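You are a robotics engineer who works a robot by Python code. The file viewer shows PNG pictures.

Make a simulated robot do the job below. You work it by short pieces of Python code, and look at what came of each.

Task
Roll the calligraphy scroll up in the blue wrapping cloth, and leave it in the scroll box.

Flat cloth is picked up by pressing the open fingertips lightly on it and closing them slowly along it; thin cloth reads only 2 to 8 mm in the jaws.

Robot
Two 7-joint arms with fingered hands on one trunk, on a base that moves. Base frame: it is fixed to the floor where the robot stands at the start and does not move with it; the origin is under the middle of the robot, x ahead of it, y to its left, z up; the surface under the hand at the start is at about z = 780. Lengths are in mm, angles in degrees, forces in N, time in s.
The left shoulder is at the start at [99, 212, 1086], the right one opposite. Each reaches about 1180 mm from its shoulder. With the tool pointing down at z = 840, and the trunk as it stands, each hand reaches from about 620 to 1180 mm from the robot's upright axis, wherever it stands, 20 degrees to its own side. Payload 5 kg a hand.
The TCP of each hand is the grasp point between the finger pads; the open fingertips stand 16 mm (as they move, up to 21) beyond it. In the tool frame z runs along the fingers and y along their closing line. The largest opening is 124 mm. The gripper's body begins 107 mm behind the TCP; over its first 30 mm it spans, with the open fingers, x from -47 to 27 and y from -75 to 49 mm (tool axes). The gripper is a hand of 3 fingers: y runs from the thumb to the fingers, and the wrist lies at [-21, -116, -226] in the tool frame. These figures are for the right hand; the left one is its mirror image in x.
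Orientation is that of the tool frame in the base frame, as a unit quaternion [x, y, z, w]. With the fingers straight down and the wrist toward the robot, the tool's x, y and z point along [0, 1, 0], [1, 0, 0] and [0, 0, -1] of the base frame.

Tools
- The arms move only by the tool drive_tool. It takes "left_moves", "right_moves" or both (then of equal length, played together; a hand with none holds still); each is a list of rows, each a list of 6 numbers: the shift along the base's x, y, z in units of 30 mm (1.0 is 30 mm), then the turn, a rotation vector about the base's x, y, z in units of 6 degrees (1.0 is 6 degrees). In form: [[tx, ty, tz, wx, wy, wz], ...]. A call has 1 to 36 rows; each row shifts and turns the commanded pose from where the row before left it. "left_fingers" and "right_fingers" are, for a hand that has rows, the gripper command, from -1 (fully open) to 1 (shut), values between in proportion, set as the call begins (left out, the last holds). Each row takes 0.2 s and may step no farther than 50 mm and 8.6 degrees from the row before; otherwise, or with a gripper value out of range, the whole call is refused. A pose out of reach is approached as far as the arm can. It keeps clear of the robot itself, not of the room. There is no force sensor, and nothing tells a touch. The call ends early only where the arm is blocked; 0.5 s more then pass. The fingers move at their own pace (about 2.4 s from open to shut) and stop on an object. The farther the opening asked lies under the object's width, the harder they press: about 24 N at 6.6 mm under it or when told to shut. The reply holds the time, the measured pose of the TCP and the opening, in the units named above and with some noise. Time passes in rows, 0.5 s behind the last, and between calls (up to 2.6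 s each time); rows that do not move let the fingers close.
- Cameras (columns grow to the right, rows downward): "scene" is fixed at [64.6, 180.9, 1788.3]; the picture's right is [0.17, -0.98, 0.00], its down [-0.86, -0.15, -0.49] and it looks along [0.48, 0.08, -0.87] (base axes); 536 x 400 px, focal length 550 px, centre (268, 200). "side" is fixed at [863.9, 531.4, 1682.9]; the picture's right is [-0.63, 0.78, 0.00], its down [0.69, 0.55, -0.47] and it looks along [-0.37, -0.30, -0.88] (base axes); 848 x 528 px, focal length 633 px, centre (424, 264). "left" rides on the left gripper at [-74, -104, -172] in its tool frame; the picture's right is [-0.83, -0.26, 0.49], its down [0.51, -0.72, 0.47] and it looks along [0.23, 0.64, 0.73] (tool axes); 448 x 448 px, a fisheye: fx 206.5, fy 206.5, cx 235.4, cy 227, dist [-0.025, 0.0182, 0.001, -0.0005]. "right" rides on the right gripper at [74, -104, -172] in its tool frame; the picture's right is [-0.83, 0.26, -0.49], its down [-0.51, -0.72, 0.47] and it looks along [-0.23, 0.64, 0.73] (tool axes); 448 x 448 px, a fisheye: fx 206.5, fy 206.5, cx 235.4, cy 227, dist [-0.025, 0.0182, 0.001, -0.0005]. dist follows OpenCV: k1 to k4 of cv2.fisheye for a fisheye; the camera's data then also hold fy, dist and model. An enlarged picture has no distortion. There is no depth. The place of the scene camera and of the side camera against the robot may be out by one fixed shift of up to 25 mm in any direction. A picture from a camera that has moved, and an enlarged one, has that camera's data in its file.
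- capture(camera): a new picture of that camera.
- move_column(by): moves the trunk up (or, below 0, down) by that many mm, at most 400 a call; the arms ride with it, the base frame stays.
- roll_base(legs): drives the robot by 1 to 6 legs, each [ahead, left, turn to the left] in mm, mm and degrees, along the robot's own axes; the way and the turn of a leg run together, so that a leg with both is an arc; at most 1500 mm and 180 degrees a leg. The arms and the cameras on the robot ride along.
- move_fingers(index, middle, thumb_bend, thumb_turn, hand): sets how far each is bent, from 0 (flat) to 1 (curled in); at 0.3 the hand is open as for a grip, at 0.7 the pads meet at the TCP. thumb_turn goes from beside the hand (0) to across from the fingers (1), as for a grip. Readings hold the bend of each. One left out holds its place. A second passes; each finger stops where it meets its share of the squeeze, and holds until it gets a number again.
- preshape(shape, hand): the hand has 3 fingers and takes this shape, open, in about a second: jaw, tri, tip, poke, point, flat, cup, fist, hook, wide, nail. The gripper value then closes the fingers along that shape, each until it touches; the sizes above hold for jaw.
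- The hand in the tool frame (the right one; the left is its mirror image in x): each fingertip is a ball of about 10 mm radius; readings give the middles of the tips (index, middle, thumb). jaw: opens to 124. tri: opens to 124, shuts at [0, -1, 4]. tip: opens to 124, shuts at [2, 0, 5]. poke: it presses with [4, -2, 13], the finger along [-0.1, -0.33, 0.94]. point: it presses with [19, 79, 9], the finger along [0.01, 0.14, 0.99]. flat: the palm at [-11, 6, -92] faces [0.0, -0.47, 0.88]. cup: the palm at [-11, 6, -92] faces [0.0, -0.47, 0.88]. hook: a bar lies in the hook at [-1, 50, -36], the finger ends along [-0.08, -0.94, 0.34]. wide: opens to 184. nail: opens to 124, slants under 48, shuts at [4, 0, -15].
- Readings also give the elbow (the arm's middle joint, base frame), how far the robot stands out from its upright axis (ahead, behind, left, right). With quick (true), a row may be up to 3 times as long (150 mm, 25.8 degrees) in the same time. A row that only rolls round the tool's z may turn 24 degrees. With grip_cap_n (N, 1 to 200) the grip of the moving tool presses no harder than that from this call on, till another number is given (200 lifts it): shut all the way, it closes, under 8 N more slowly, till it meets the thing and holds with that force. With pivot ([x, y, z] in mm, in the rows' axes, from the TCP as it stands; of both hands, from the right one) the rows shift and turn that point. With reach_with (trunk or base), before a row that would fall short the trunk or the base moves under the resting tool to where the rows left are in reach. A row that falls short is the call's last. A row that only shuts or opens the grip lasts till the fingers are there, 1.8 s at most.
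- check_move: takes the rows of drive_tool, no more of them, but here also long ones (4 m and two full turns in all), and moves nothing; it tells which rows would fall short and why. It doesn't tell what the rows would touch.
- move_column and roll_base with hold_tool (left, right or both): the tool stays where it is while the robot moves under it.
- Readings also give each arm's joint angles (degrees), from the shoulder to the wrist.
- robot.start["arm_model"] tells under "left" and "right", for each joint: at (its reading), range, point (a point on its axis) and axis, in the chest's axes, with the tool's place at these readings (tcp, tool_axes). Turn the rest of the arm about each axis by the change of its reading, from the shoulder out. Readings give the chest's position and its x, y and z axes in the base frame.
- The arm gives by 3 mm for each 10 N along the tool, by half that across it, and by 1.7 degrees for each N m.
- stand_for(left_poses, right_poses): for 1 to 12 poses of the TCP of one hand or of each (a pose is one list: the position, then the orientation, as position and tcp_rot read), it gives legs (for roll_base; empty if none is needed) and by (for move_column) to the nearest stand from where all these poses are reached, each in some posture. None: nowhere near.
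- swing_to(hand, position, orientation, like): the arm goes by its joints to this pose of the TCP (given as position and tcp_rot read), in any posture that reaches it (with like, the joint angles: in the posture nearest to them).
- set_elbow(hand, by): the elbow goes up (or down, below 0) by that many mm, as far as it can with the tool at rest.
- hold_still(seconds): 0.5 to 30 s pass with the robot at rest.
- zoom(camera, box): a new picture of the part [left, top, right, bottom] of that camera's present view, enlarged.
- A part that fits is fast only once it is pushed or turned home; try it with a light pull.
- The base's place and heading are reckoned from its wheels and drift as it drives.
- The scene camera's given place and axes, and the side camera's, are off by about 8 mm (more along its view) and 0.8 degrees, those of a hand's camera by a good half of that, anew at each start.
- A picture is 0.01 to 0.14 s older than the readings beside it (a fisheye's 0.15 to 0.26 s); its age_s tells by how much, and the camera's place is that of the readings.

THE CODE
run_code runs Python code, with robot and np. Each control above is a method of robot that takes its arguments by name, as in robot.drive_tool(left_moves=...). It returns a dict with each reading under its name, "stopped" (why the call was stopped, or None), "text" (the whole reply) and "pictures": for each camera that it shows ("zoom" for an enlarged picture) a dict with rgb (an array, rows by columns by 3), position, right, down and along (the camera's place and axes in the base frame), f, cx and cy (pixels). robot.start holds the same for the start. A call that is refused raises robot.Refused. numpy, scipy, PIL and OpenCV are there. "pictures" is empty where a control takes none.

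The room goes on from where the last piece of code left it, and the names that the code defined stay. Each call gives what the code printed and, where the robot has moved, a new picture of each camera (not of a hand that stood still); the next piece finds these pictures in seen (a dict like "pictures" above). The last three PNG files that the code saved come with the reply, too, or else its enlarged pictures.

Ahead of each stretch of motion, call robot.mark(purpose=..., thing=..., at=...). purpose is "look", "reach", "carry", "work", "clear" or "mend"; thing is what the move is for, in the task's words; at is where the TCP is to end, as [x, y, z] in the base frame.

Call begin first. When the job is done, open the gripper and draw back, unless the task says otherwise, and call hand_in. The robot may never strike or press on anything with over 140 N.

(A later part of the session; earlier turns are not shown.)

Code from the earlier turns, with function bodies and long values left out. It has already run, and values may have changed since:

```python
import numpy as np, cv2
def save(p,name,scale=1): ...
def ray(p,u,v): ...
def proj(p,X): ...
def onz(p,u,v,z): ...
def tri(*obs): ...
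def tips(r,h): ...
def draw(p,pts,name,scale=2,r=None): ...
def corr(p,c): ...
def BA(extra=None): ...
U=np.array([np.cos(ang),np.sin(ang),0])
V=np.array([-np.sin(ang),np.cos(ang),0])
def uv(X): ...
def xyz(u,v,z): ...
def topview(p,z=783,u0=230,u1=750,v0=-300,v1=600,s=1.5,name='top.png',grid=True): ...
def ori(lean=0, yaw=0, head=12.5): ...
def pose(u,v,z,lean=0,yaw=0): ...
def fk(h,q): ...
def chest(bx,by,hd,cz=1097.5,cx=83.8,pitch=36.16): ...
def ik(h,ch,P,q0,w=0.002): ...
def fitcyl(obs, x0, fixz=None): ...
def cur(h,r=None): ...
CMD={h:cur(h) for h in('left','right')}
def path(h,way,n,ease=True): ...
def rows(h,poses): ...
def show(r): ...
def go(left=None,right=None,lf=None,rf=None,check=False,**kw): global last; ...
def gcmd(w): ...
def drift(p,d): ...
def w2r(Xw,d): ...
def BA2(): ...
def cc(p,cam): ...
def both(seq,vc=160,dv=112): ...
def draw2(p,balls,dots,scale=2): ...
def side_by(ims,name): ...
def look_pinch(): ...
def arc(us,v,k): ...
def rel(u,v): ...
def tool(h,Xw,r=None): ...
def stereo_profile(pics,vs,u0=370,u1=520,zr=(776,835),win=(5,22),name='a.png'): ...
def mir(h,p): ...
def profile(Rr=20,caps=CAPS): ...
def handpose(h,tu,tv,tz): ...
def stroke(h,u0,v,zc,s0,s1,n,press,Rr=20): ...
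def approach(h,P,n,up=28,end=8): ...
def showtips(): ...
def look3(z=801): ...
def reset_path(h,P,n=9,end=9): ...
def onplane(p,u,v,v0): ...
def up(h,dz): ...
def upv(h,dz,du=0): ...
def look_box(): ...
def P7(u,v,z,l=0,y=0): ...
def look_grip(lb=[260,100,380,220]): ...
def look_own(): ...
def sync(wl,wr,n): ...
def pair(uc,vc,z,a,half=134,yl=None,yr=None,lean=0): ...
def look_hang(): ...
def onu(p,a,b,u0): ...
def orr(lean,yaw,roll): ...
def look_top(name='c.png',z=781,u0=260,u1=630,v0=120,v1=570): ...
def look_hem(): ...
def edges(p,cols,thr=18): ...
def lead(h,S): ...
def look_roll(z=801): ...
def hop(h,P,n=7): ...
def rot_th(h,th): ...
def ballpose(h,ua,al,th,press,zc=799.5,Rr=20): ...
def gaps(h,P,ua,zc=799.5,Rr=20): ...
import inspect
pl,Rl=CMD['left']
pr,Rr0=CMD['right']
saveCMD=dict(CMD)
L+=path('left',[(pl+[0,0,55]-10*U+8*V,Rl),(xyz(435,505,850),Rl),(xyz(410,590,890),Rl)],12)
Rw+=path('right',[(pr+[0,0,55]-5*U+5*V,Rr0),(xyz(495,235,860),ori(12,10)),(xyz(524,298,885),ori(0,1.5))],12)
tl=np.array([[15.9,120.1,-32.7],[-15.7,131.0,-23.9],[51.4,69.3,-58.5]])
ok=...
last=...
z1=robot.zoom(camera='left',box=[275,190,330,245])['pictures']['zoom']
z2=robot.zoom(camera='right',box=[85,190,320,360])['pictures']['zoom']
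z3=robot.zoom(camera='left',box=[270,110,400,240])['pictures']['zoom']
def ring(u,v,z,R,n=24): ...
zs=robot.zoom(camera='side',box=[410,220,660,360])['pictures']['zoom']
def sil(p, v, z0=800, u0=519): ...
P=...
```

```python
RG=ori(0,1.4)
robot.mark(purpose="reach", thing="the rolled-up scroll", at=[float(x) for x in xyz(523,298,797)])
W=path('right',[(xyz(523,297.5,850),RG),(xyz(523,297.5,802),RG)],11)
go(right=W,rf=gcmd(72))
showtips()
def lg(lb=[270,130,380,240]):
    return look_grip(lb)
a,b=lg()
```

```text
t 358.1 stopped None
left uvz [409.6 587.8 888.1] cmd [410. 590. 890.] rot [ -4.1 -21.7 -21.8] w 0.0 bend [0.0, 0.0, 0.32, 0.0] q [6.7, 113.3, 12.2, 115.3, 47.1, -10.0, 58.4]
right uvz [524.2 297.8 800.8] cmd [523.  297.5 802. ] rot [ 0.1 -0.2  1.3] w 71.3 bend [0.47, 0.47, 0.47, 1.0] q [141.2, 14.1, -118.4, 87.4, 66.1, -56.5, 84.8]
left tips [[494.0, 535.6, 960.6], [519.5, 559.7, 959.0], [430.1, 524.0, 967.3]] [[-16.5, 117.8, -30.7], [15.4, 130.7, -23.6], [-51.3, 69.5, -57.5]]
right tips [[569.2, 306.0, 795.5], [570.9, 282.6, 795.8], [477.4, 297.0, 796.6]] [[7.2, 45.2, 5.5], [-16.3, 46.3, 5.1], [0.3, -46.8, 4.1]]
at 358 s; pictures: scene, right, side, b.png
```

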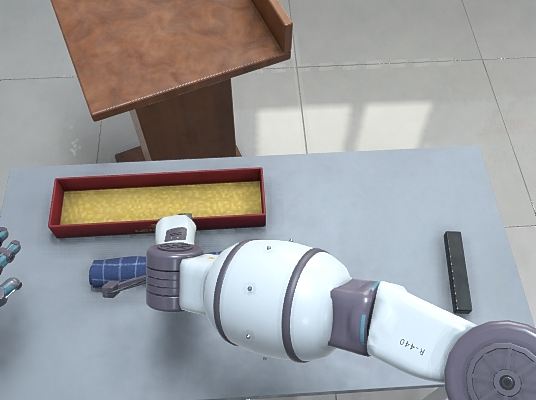

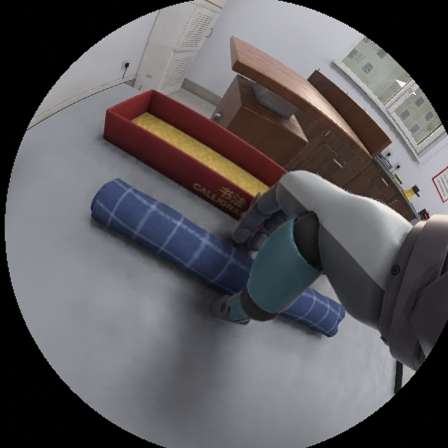

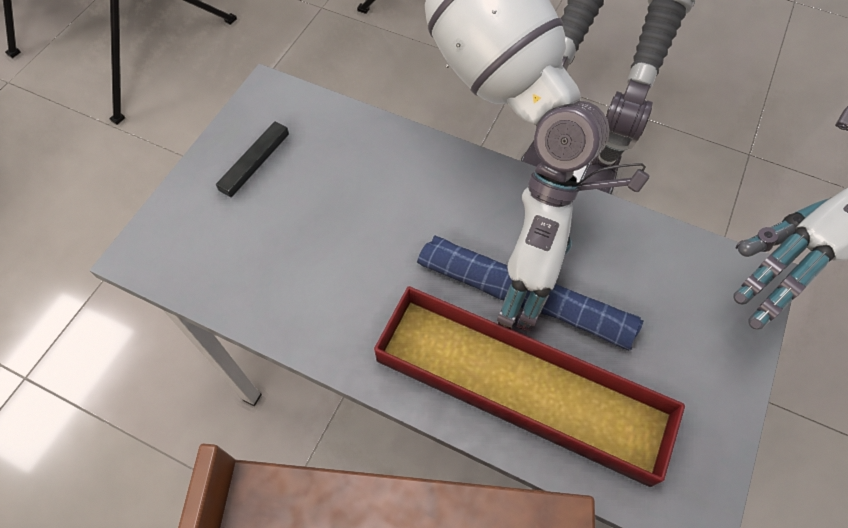

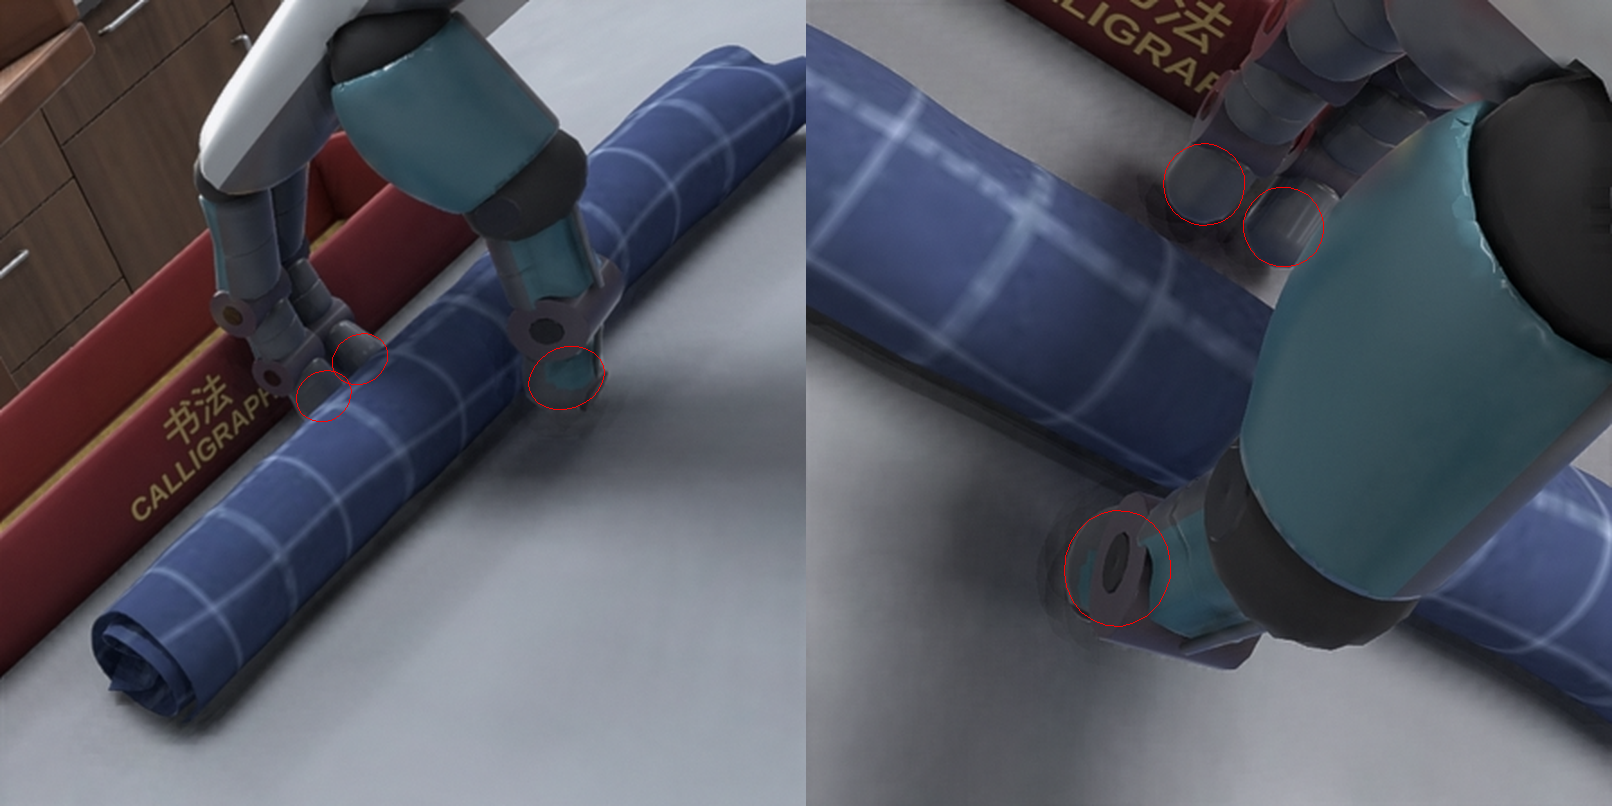

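```python
zs2=robot.zoom(camera='side',box=[355,275,700,490])['pictures']['zoom']
save(zs2,'a.png',1.6)
zk=robot.zoom(camera='side',box=[470,270,580,350])['pictures']['zoom'];save(zk,'b.png',1.6)
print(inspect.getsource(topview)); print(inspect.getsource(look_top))
a,b=look_top(z=828,u0=520,u1=740,v0=110,v1=560)
```

```text
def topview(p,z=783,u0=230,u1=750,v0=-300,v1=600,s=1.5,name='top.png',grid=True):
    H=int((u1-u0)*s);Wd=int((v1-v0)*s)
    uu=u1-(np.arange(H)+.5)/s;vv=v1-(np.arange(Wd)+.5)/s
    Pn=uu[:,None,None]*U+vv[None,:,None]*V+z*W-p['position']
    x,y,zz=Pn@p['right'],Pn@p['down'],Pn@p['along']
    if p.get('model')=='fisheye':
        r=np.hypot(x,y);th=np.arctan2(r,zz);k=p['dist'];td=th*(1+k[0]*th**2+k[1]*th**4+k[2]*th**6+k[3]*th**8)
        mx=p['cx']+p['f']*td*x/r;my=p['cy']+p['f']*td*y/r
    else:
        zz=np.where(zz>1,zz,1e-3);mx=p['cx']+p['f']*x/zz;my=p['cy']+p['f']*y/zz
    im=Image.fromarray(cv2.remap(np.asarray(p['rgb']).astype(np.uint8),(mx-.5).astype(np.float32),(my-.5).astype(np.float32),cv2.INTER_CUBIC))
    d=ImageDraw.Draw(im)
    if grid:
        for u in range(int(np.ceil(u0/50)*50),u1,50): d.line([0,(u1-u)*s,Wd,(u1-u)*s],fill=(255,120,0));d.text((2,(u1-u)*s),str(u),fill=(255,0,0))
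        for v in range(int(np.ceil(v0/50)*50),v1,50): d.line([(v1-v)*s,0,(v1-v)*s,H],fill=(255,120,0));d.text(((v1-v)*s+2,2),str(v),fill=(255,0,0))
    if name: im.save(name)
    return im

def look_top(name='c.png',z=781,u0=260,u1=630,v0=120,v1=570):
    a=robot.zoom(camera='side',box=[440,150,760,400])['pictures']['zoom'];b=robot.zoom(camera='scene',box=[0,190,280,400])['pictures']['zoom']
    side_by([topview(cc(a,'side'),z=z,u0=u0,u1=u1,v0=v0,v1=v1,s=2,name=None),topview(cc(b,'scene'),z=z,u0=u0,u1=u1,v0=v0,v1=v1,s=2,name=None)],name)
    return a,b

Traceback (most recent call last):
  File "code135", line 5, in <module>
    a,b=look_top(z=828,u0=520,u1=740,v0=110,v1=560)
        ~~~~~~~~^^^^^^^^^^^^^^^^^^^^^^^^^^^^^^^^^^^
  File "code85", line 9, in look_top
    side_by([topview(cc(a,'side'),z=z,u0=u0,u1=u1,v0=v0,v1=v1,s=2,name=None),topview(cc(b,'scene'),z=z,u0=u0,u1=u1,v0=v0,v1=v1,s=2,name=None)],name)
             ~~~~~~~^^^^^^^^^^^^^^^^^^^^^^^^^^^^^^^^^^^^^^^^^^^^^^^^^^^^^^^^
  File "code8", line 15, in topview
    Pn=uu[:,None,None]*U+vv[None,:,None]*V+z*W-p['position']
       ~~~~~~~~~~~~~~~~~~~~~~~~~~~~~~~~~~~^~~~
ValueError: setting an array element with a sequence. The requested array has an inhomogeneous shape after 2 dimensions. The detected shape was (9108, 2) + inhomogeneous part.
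at 358 s; pictures: a.png, b.png
```

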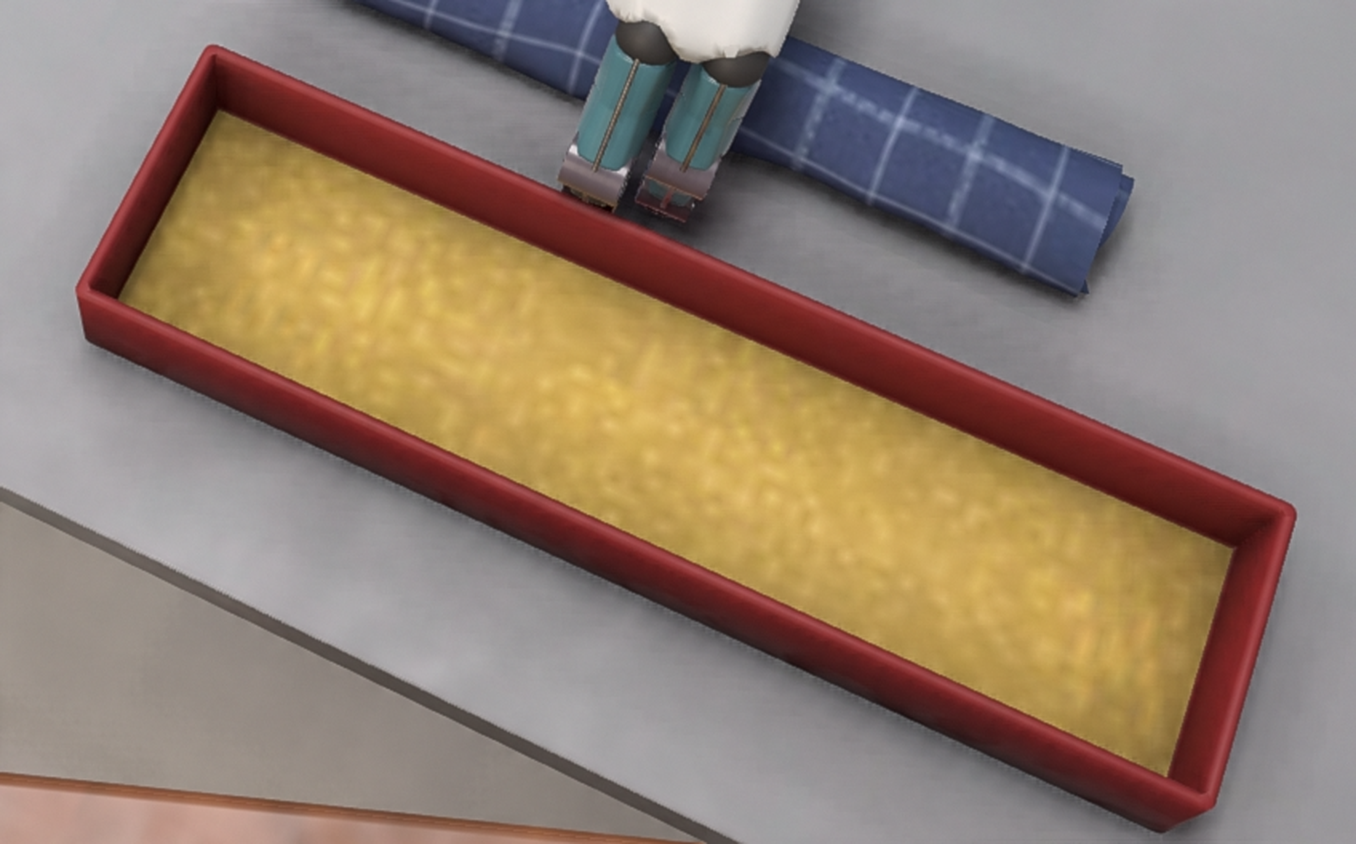

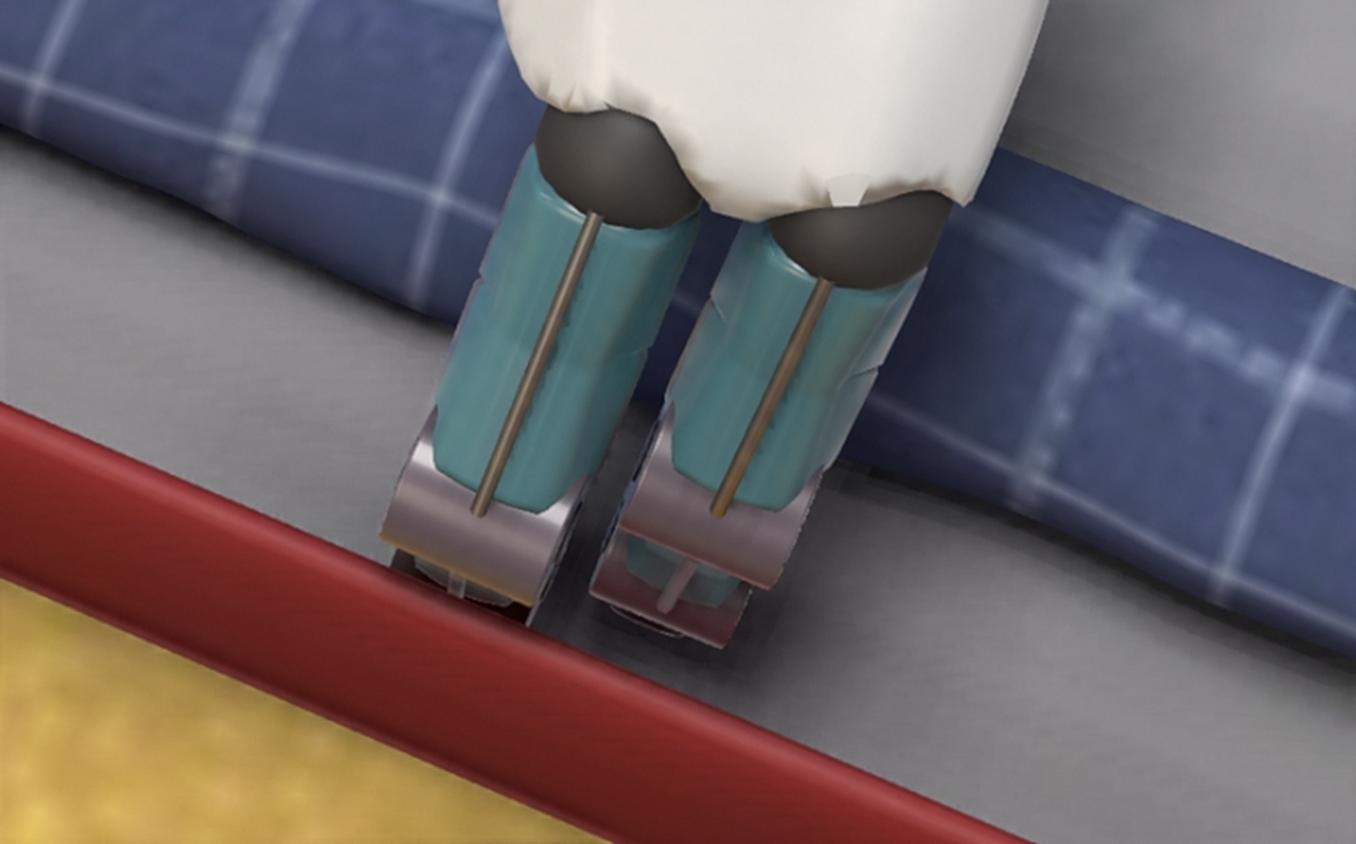

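```python
W=np.array([0,0,1.])
ps=cc(zs2,'side')
for nm,(x,y) in {'outer near right':(209,43),'outer far right':(76,292),'outer far left':(1216,808),'outer near left':(1298,507),'in near right':(218,57),'in far right':(92,287),'in far left':(1205,792),'in near left':(1281,515)}.items():
    print(nm,np.round(uv(onz(ps,x/1.6,y/1.6,828)),1))
zb=robot.zoom(camera='scene',box=[30,140,290,260])['pictures']['zoom']
side_by([topview(ps,z=828,u0=560,u1=740,v0=110,v1=570,s=2,name=None),topview(cc(zb,'scene'),z=828,u0=560,u1=740,v0=110,v1=570,s=2,name=None)],'c.png')
zl=robot.zoom(camera='left',box=[290,120,370,200])['pictures']['zoom'];save(zl,'a.png',2)
```

```text
outer near right [605.6 133.2 828. ]
outer far right [713.5 135.  828. ]
outer far left [707.6 544.3 828. ]
outer near left [600.2 542.1 828. ]
in near right [609.3 138.8 828. ]
in far right [709.4 139.2 828. ]
in far left [704.4 539.8 828. ]
in near left [605.4 537.7 828. ]
at 358 s; pictures: c.png, a.png
```

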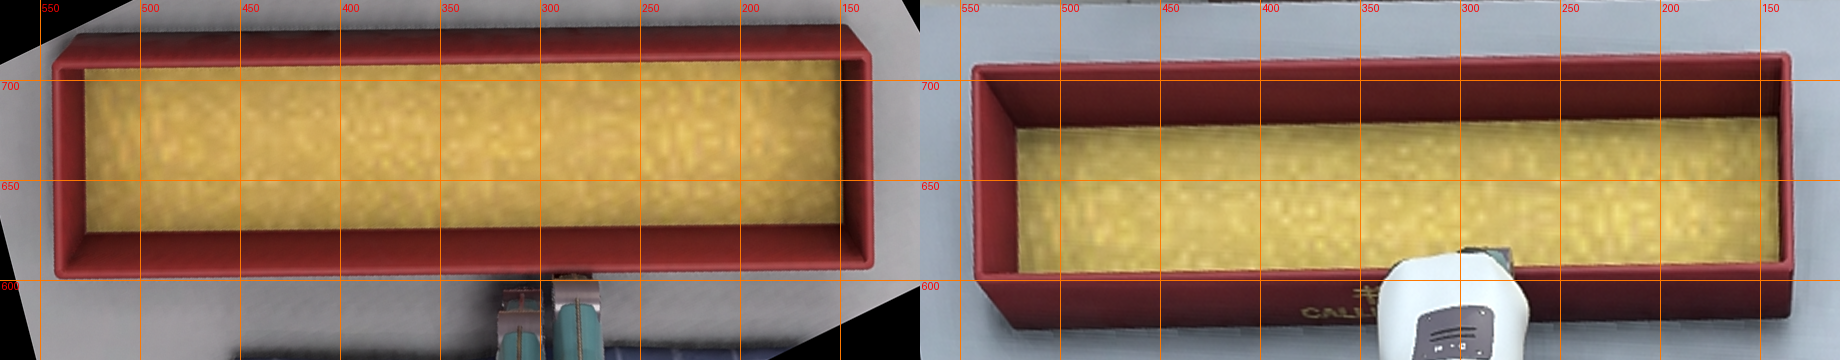

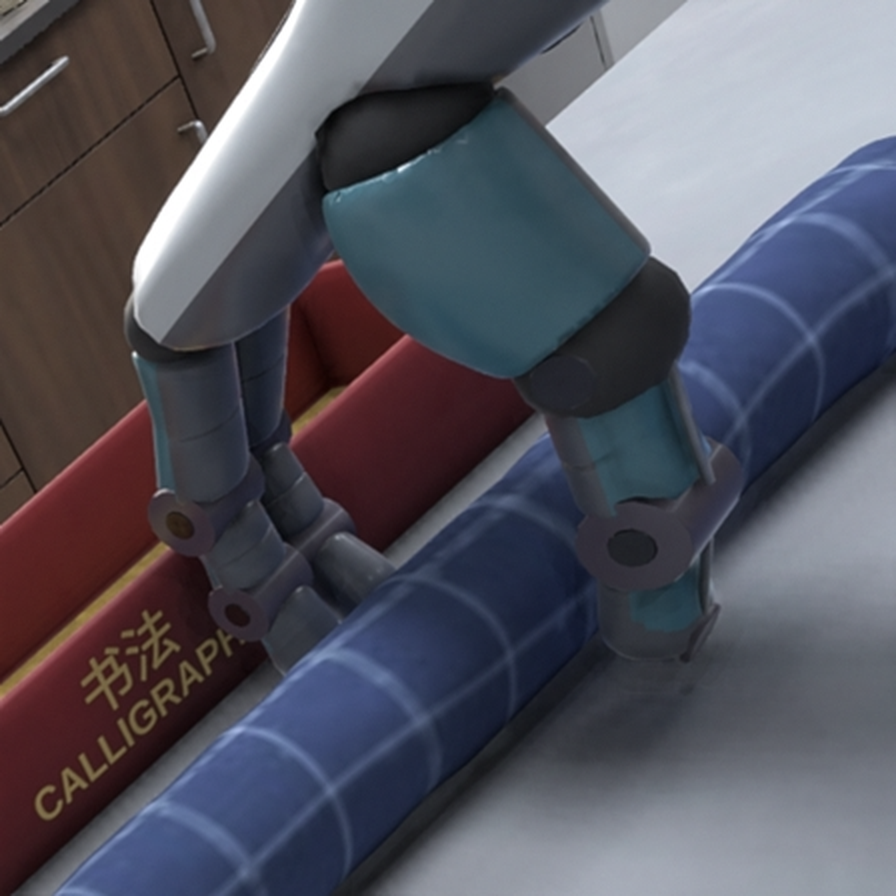

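```python
robot.mark(purpose="reach", thing="the rolled-up scroll", at=[float(x) for x in xyz(522,297.5,797)])
P1=(xyz(521.3,297.5,797.8),RG)
go(right=[P1])
zm=uv(cur('right')[0])[2]; print('z',zm)
if 795.3<zm<797.8:
    go(right=[P1,P1,P1],rf=1,grip_cap_n=12)
    showtips()
    a,b=lg([280,130,380,230])
    zk=robot.zoom(camera='side',box=[400,200,660,380])['pictures']['zoom'];save(zk,'a.png',1.6)
```

```text
t 358.7 stopped None
left uvz [409.7 587.8 888.1] cmd [410. 590. 890.] rot [ -4.1 -21.7 -21.8] w 0.0 bend [0.0, 0.0, 0.32, 0.0] q [6.7, 113.3, 12.2, 115.3, 47.2, -10.0, 58.4]
right uvz [521.3 296.6 796.7] cmd [521.3 297.5 797.8] rot [ 0.2 -0.1  1.3] w 71.4 bend [0.47, 0.47, 0.47, 1.0] q [140.9, 14.2, -118.5, 87.6, 65.8, -56.4, 85.1]
z 796.7
t 360.8 stopped None
left uvz [409.5 587.7 888.1] cmd [410. 590. 890.] rot [ -4.1 -21.7 -21.8] w 0.0 bend [0.0, 0.0, 0.32, 0.0] q [6.7, 113.3, 12.2, 115.3, 47.2, -10.0, 58.4]
right uvz [521.  296.6 796.7] cmd [521.3 297.5 797.8] rot [ 0.2 -0.1  1.3] w 30.9 bend [0.62, 0.61, 0.56, 1.0] q [140.9, 14.2, -118.5, 87.6, 65.8, -56.4, 85.1]
left tips [[493.8, 535.6, 960.6], [519.4, 559.6, 959.0], [430.0, 523.9, 967.3]] [[-16.5, 117.8, -30.7], [15.4, 130.7, -23.6], [-51.3, 69.5, -57.5]]
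right tips [[543.0, 305.2, 790.2], [543.4, 281.3, 792.1], [486.6, 296.4, 792.7]] [[8.1, 22.1, 6.6], [-15.8, 22.0, 4.6], [0.6, -34.4, 3.9]]
at 361 s; pictures: scene, right, side, b.png, a.png
```

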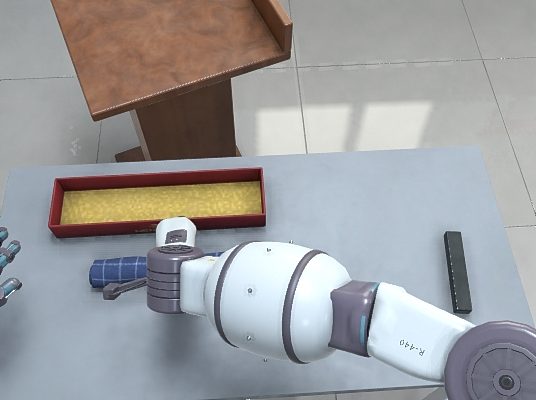

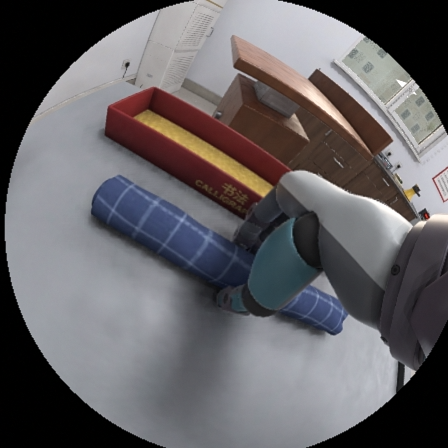

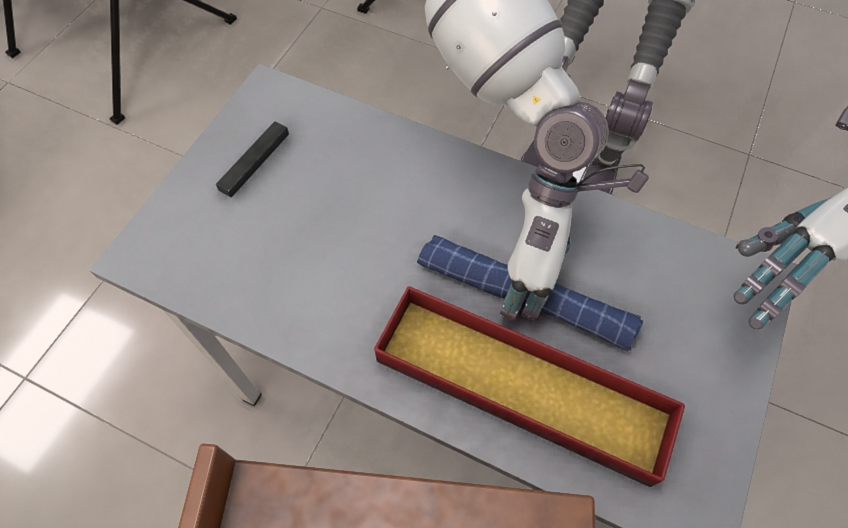

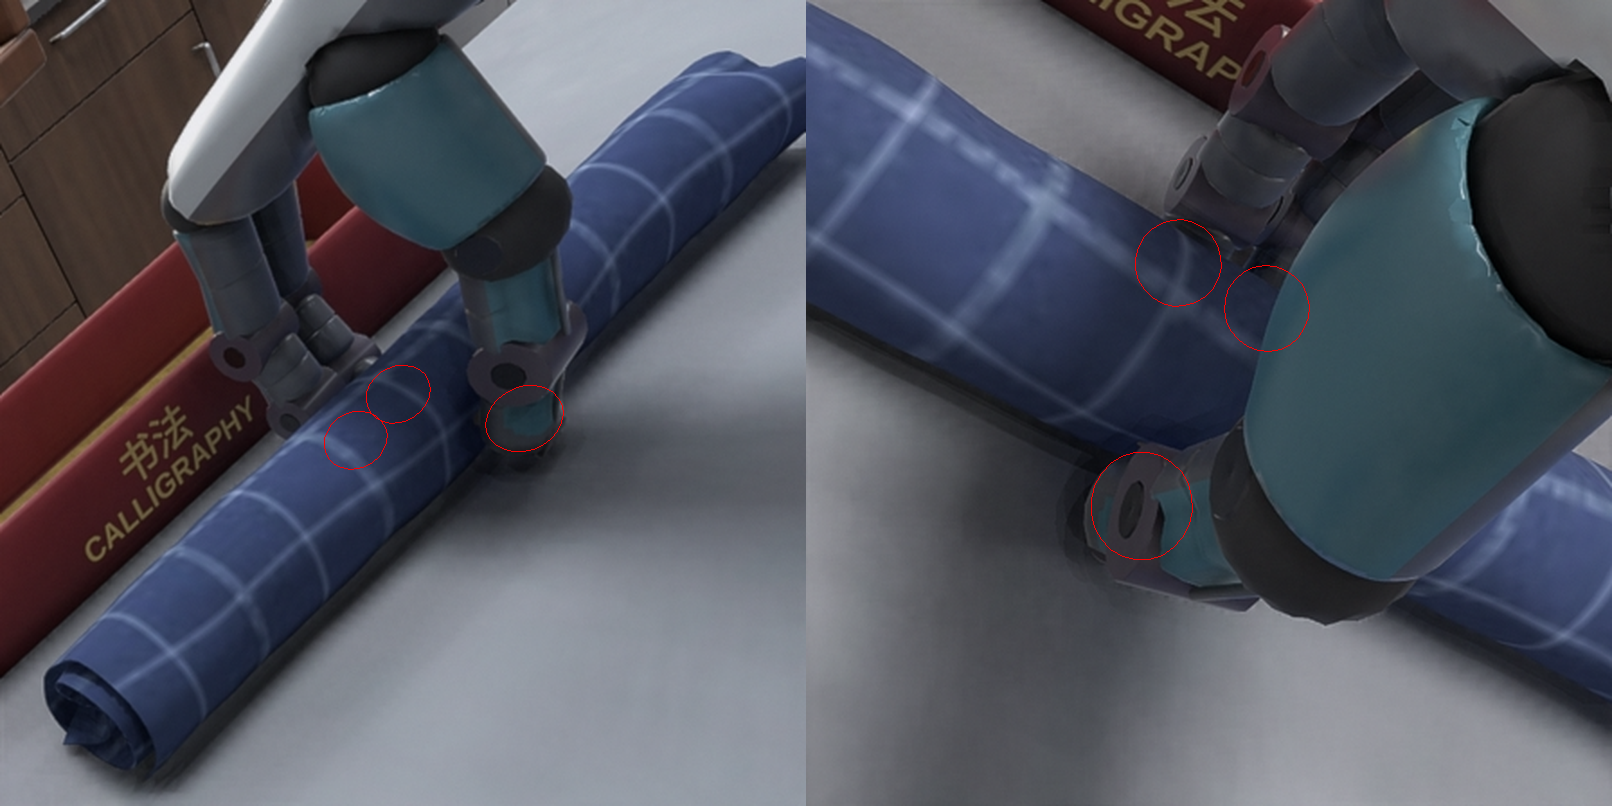

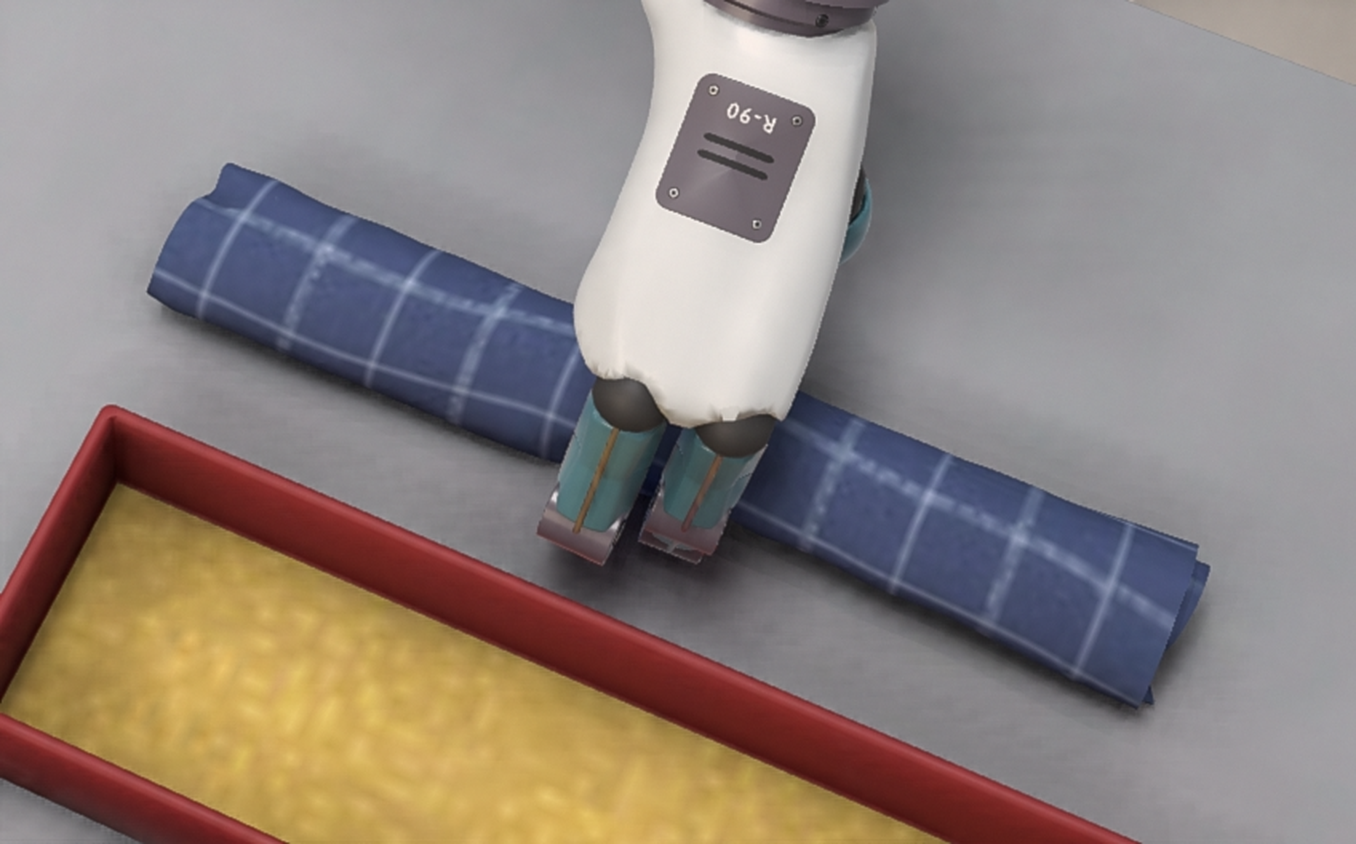

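```python
robot.mark(purpose="carry", thing="the rolled-up scroll", at=[float(x) for x in xyz(657,341,822)])
go(right=path('right',[(xyz(521.3,297.5,833),RG)],8))
showtips()
a,b=lg([280,115,390,230])
zk=robot.zoom(camera='side',box=[400,200,660,380])['pictures']['zoom'];save(zk,'a.png',1.6)
zr=robot.zoom(camera='right',box=[80,160,360,360])['pictures']['zoom'];save(zr,'c.png',2)
```

```text
t 362.7 stopped None
left uvz [409.7 587.8 888. ] cmd [410. 590. 890.] rot [ -4.1 -21.7 -21.8] w 0.0 bend [0.0, 0.0, 0.32, 0.0] q [6.6, 113.2, 12.3, 115.3, 47.1, -10.0, 58.4]
right uvz [521.5 297.3 831.7] cmd [521.3 297.5 833. ] rot [ 0.2 -0.1  1.3] w 29.5 bend [0.61, 0.61, 0.56, 1.0] q [143.2, 14.7, -117.3, 87.9, 68.6, -57.6, 83.0]
left tips [[494.1, 535.7, 960.5], [519.6, 559.8, 958.9], [430.2, 524.0, 967.2]] [[-16.5, 117.8, -30.7], [15.4, 130.7, -23.6], [-51.3, 69.5, -57.5]]
right tips [[543.4, 305.9, 825.2], [544.5, 282.1, 825.5], [487.1, 297.1, 827.7]] [[8.1, 22.1, 6.6], [-15.7, 22.6, 6.2], [0.6, -34.4, 3.9]]
at 363 s; pictures: scene, right, side, b.png, a.png, c.png
```

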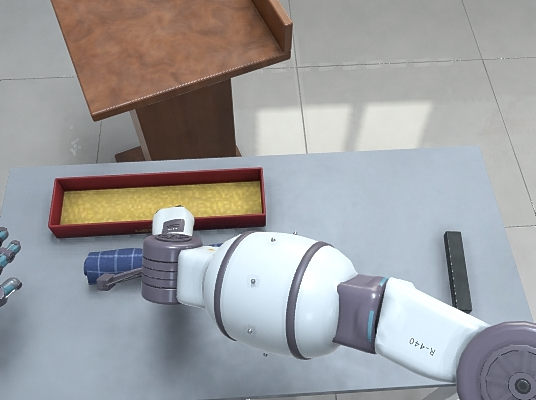

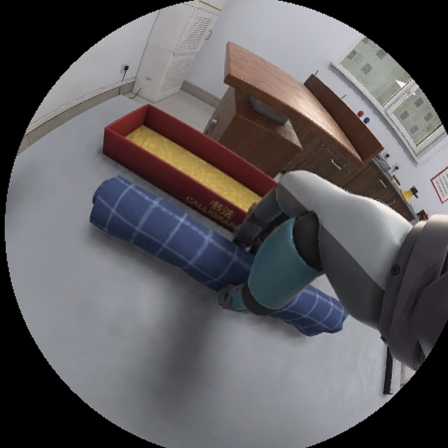

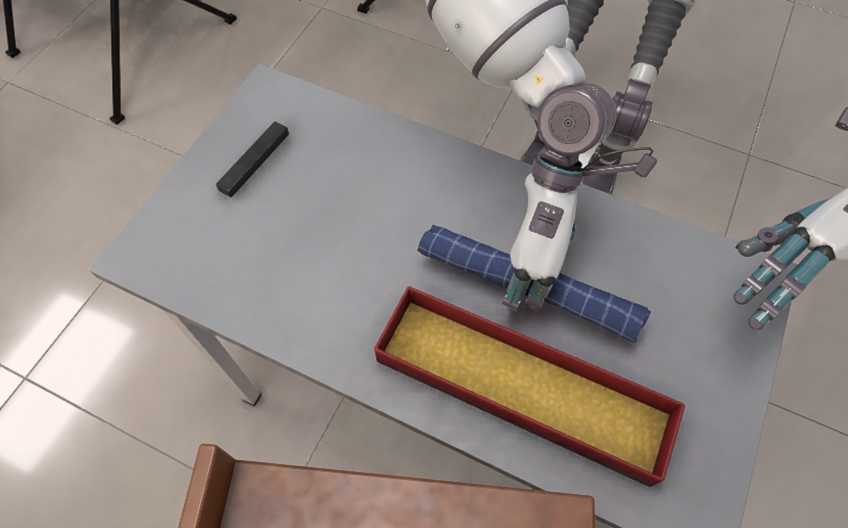

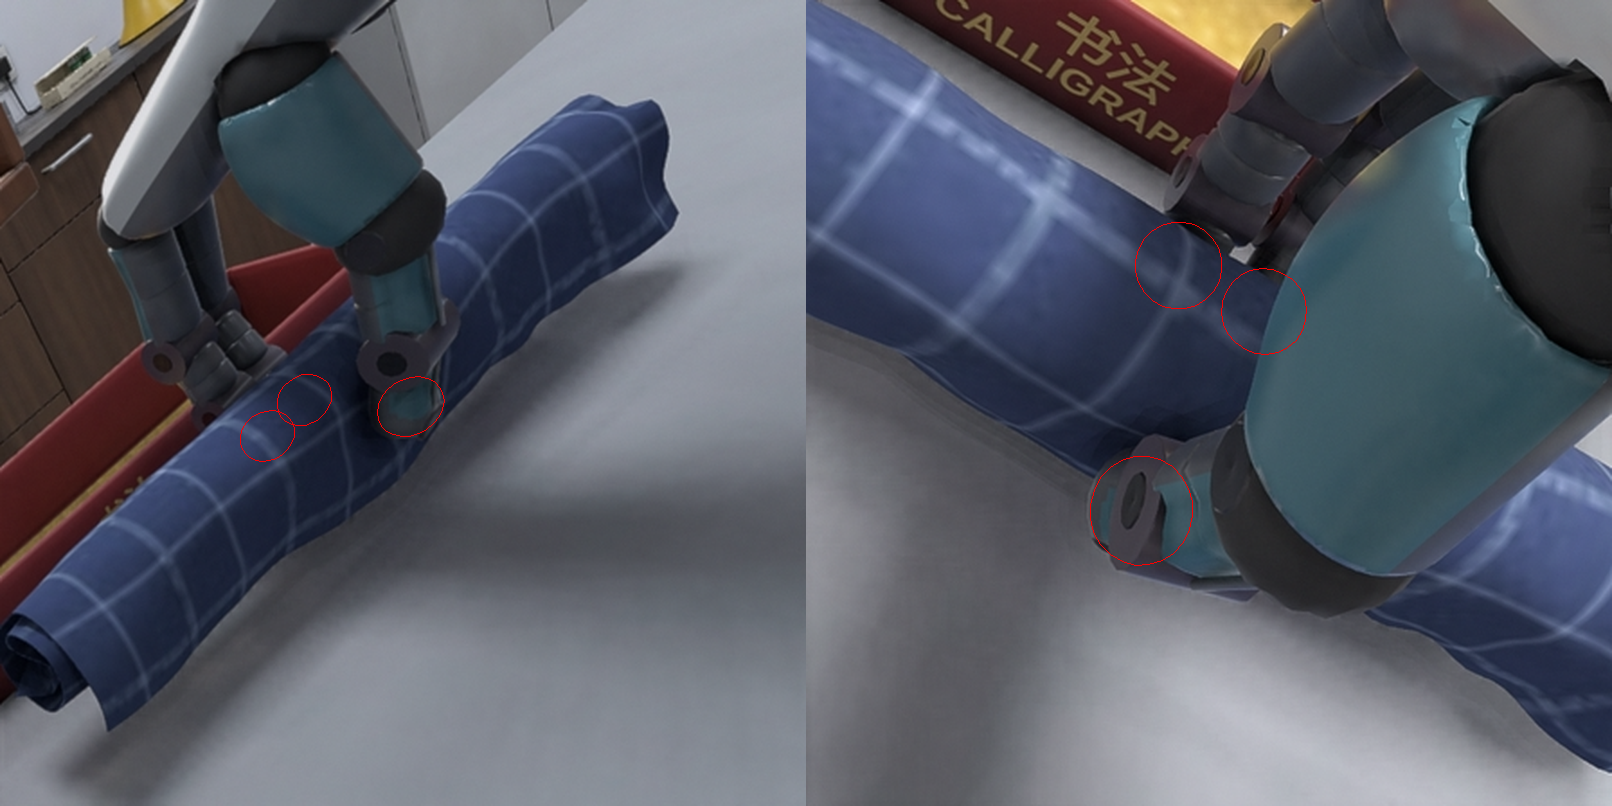

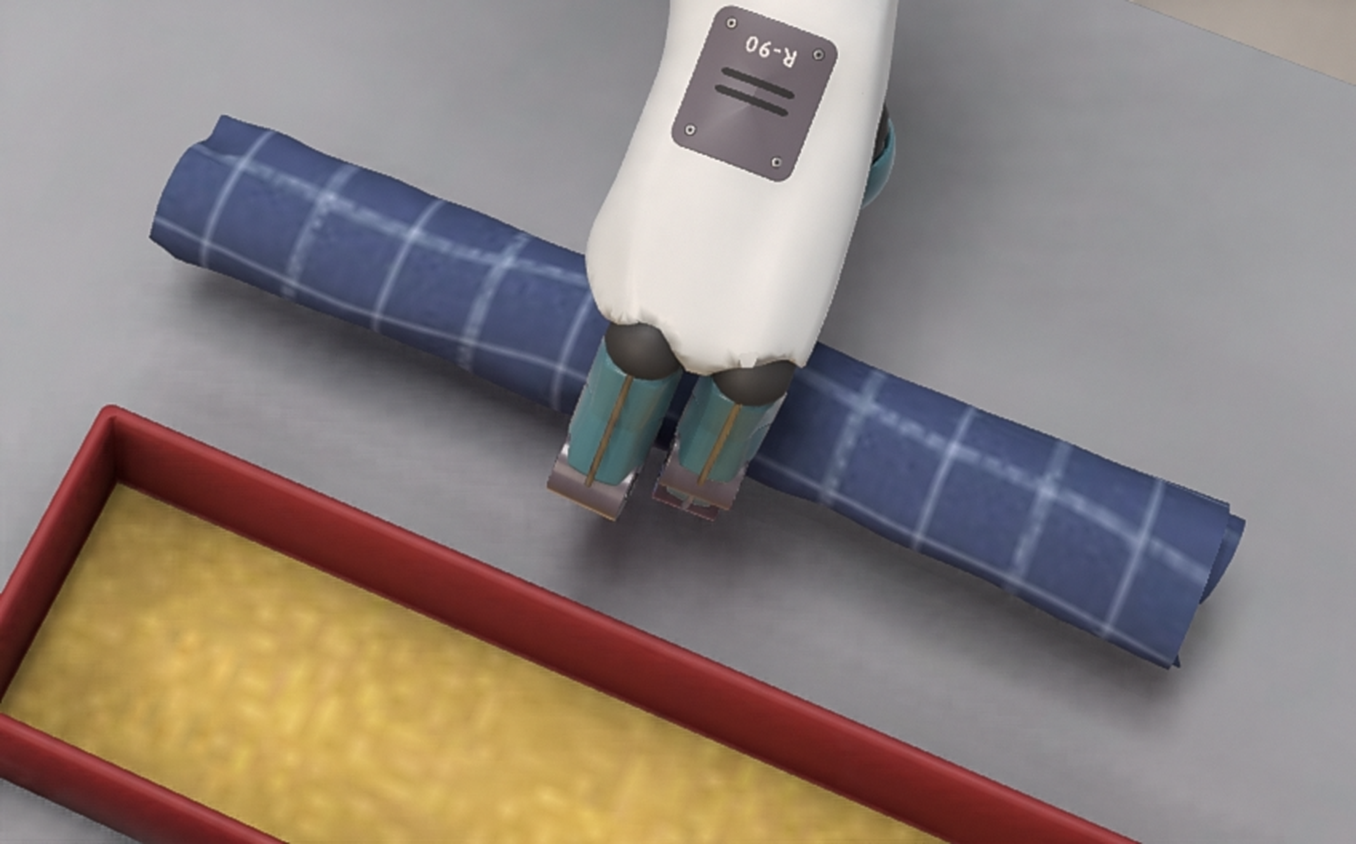

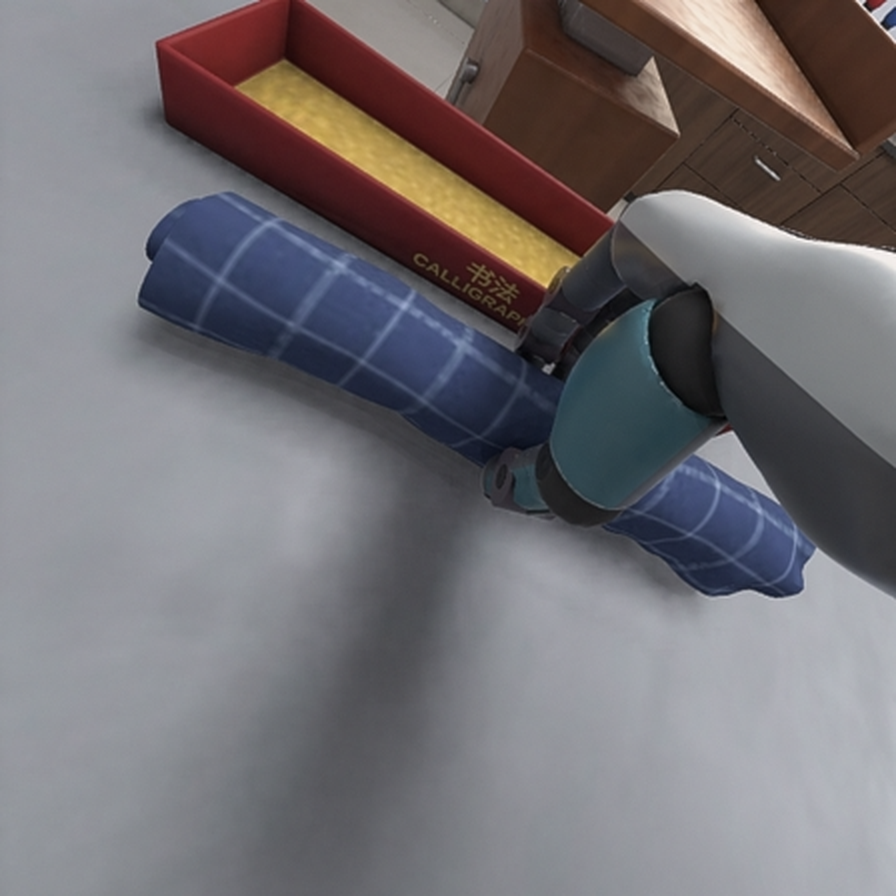

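```python
pL=cc(b,'left');pR=cc(a,'right');T0=uv(cur('right')[0])
for nm,l,r in (('index PIP',(162,362),(446,68)),('index DIP',(206,415),(377,172)),('thumb IP',(392,364),(328,498))):
    X,e=tri((pL,l[0]/1.8,l[1]/1.8),(pR,r[0]/1.8,r[1]/1.8)); print(nm,np.round(uv(X)-T0,1),e)
pS=cc(zk,'side')
for nm,(x,y) in (('mid PIP front edge',(582,505)),('idx PIP front edge',(693,500)),('idx DIP front',(686,510))):
    for z in (10,20,30,40):
        print(nm,z,np.round(uv(onz(pS,x/1.6,y/1.6,T0[2]+z))-T0,1))
# tail edge
for nm,l,v in (('tail left corner',(110,730),457),('tail mid',(290,555),350),('tail right',(678,213),125),('tail right2',(600,280),175)):
    o,d=ray(pL,l[0]/1.8,l[1]/1.8); t=(494-uv(o)[0])/(d@U); print(nm,np.round(uv(o+t*d)-[0,0,T0[2]],1))
zl=robot.zoom(camera='left',box=[290,130,360,200])['pictures']['zoom'];save(zl,'a.png',2)
print(list(k for k in last.keys()))
```

```text
index PIP [40.2 24.7 41.4] [0.6, 0.6]
index DIP [30.3 22.7 14.4] [1.4, 1.4]
thumb IP [-43.1  11.5  20.3] [0.1, 0.1]
mid PIP front edge 10 [ 57.8 -17.2  10. ]
mid PIP front edge 20 [ 62.5 -16.6  20. ]
mid PIP front edge 30 [ 67.1 -15.9  30. ]
mid PIP front edge 40 [ 71.8 -15.3  40. ]
idx PIP front edge 10 [41.6 12.1 10. ]
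idx PIP front edge 20 [46.5 12.4 20. ]
idx PIP front edge 30 [51.4 12.7 30. ]
idx PIP front edge 40 [56.3 13.  40. ]
idx DIP front 10 [45.6 11.4 10. ]
idx DIP front 20 [50.5 11.7 20. ]
idx DIP front 30 [55.3 12.  30. ]
idx DIP front 40 [60.1 12.3 40. ]
tail left corner [494.  454.8 -23.5]
tail mid [494.  359.9 -21. ]
tail right [494.  138.7 -27.7]
tail right2 [494.  185.8 -25.7]
['stopped', 'text', 'clock', 'left_position', 'left_tcp_rot', 'left_grip_width', 'left_shape', 'left_bend', 'left_fingertips', 'left_joint angles', 'left_elbow', 'right_position', 'right_tcp_rot', 'right_grip_width', 'right_shape', 'right_bend', 'right_fingertips', 'right_joint angles', 'right_elbow', "right joints allow a turn about the tool's z of", 'trunk travel left (down, up)', 'robot x, y, heading', 'stands out', 'chest position', 'chest axes', 'pictures']
at 363 s; pictures: a.png
```

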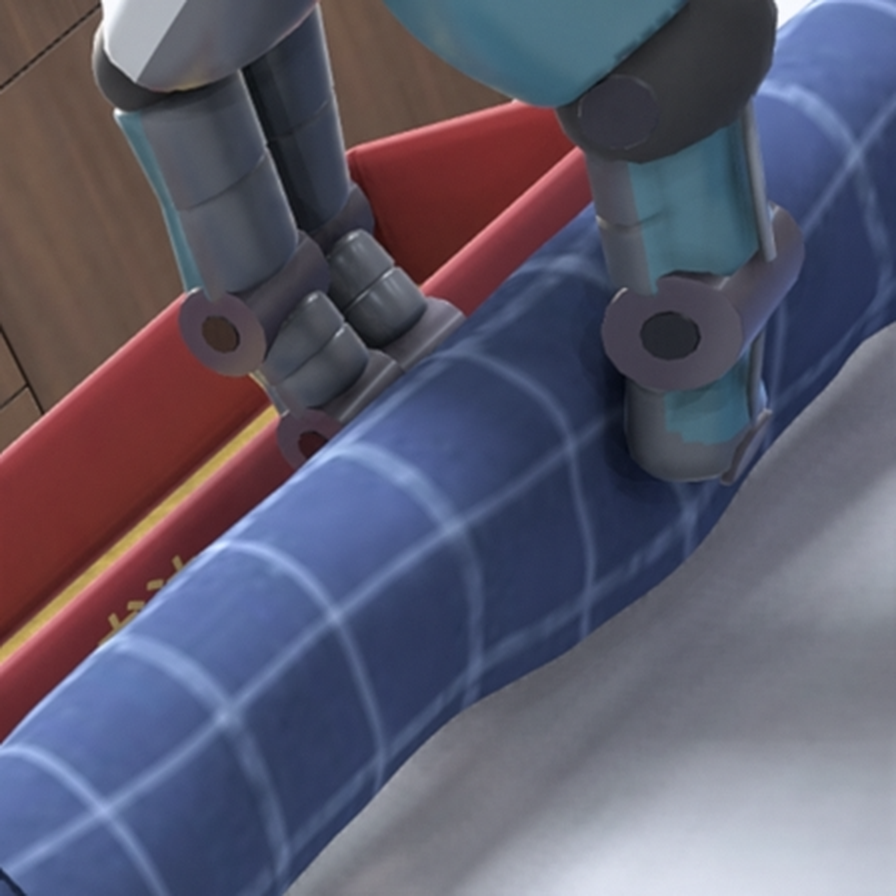

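```python
RB=ori(0,0.8)
Wp=path('right',[(xyz(538,303,868),RG),(xyz(598,324,884),ori(0,1.1)),(xyz(646,340,873),RB),(xyz(655,343,848),RB)],16)
go(right=Wp,check=True)
robot.mark(purpose="carry", thing="the rolled-up scroll", at=[float(x) for x in xyz(655,343,829)])
go(right=Wp)
showtips()
zs3=robot.zoom(camera='side',box=[355,275,700,490])['pictures']['zoom'];save(zs3,'a.png',1.6)
zr=robot.zoom(camera='right',box=[80,160,360,360])['pictures']['zoom'];save(zr,'c.png',2)
zl=robot.zoom(camera='left',box=[215,110,355,250])['pictures']['zoom'];save(zl,'b.png',2)
```

```text
right_moves max step 16.0695499283625 0.10312134779239834
every row is in reach
right fingertips at the last pose, as now bent (base frame): [[585.0, 490.0, 841.0], [592.0, 467.0, 841.0], [533.0, 469.0, 843.0]]
t 366.7 stopped None
left uvz [409.8 587.6 888.1] cmd [410. 590. 890.] rot [ -4.1 -21.7 -21.8] w 0.0 bend [0.0, 0.0, 0.32, 0.0] q [6.5, 113.2, 12.4, 115.3, 47.1, -10.0, 58.4]
right uvz [655.2 343.1 846.9] cmd [655. 343. 848.] rot [0.1 0.1 1. ] w 29.7 bend [0.62, 0.61, 0.56, 1.0] q [135.6, 1.5, -112.4, 53.7, 79.0, -55.7, 60.2]
left tips [[494.1, 535.5, 960.6], [519.7, 559.6, 959.0], [430.2, 523.8, 967.3]] [[-16.5, 117.8, -30.7], [15.4, 130.7, -23.6], [-51.3, 69.5, -57.5]]
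right tips [[677.1, 351.6, 840.3], [678.1, 327.8, 840.6], [620.8, 343.1, 843.0]] [[8.1, 22.1, 6.6], [-15.7, 22.6, 6.2], [0.6, -34.4, 3.9]]
at 368 s; pictures: scene, right, side, a.png, c.png, b.png
```

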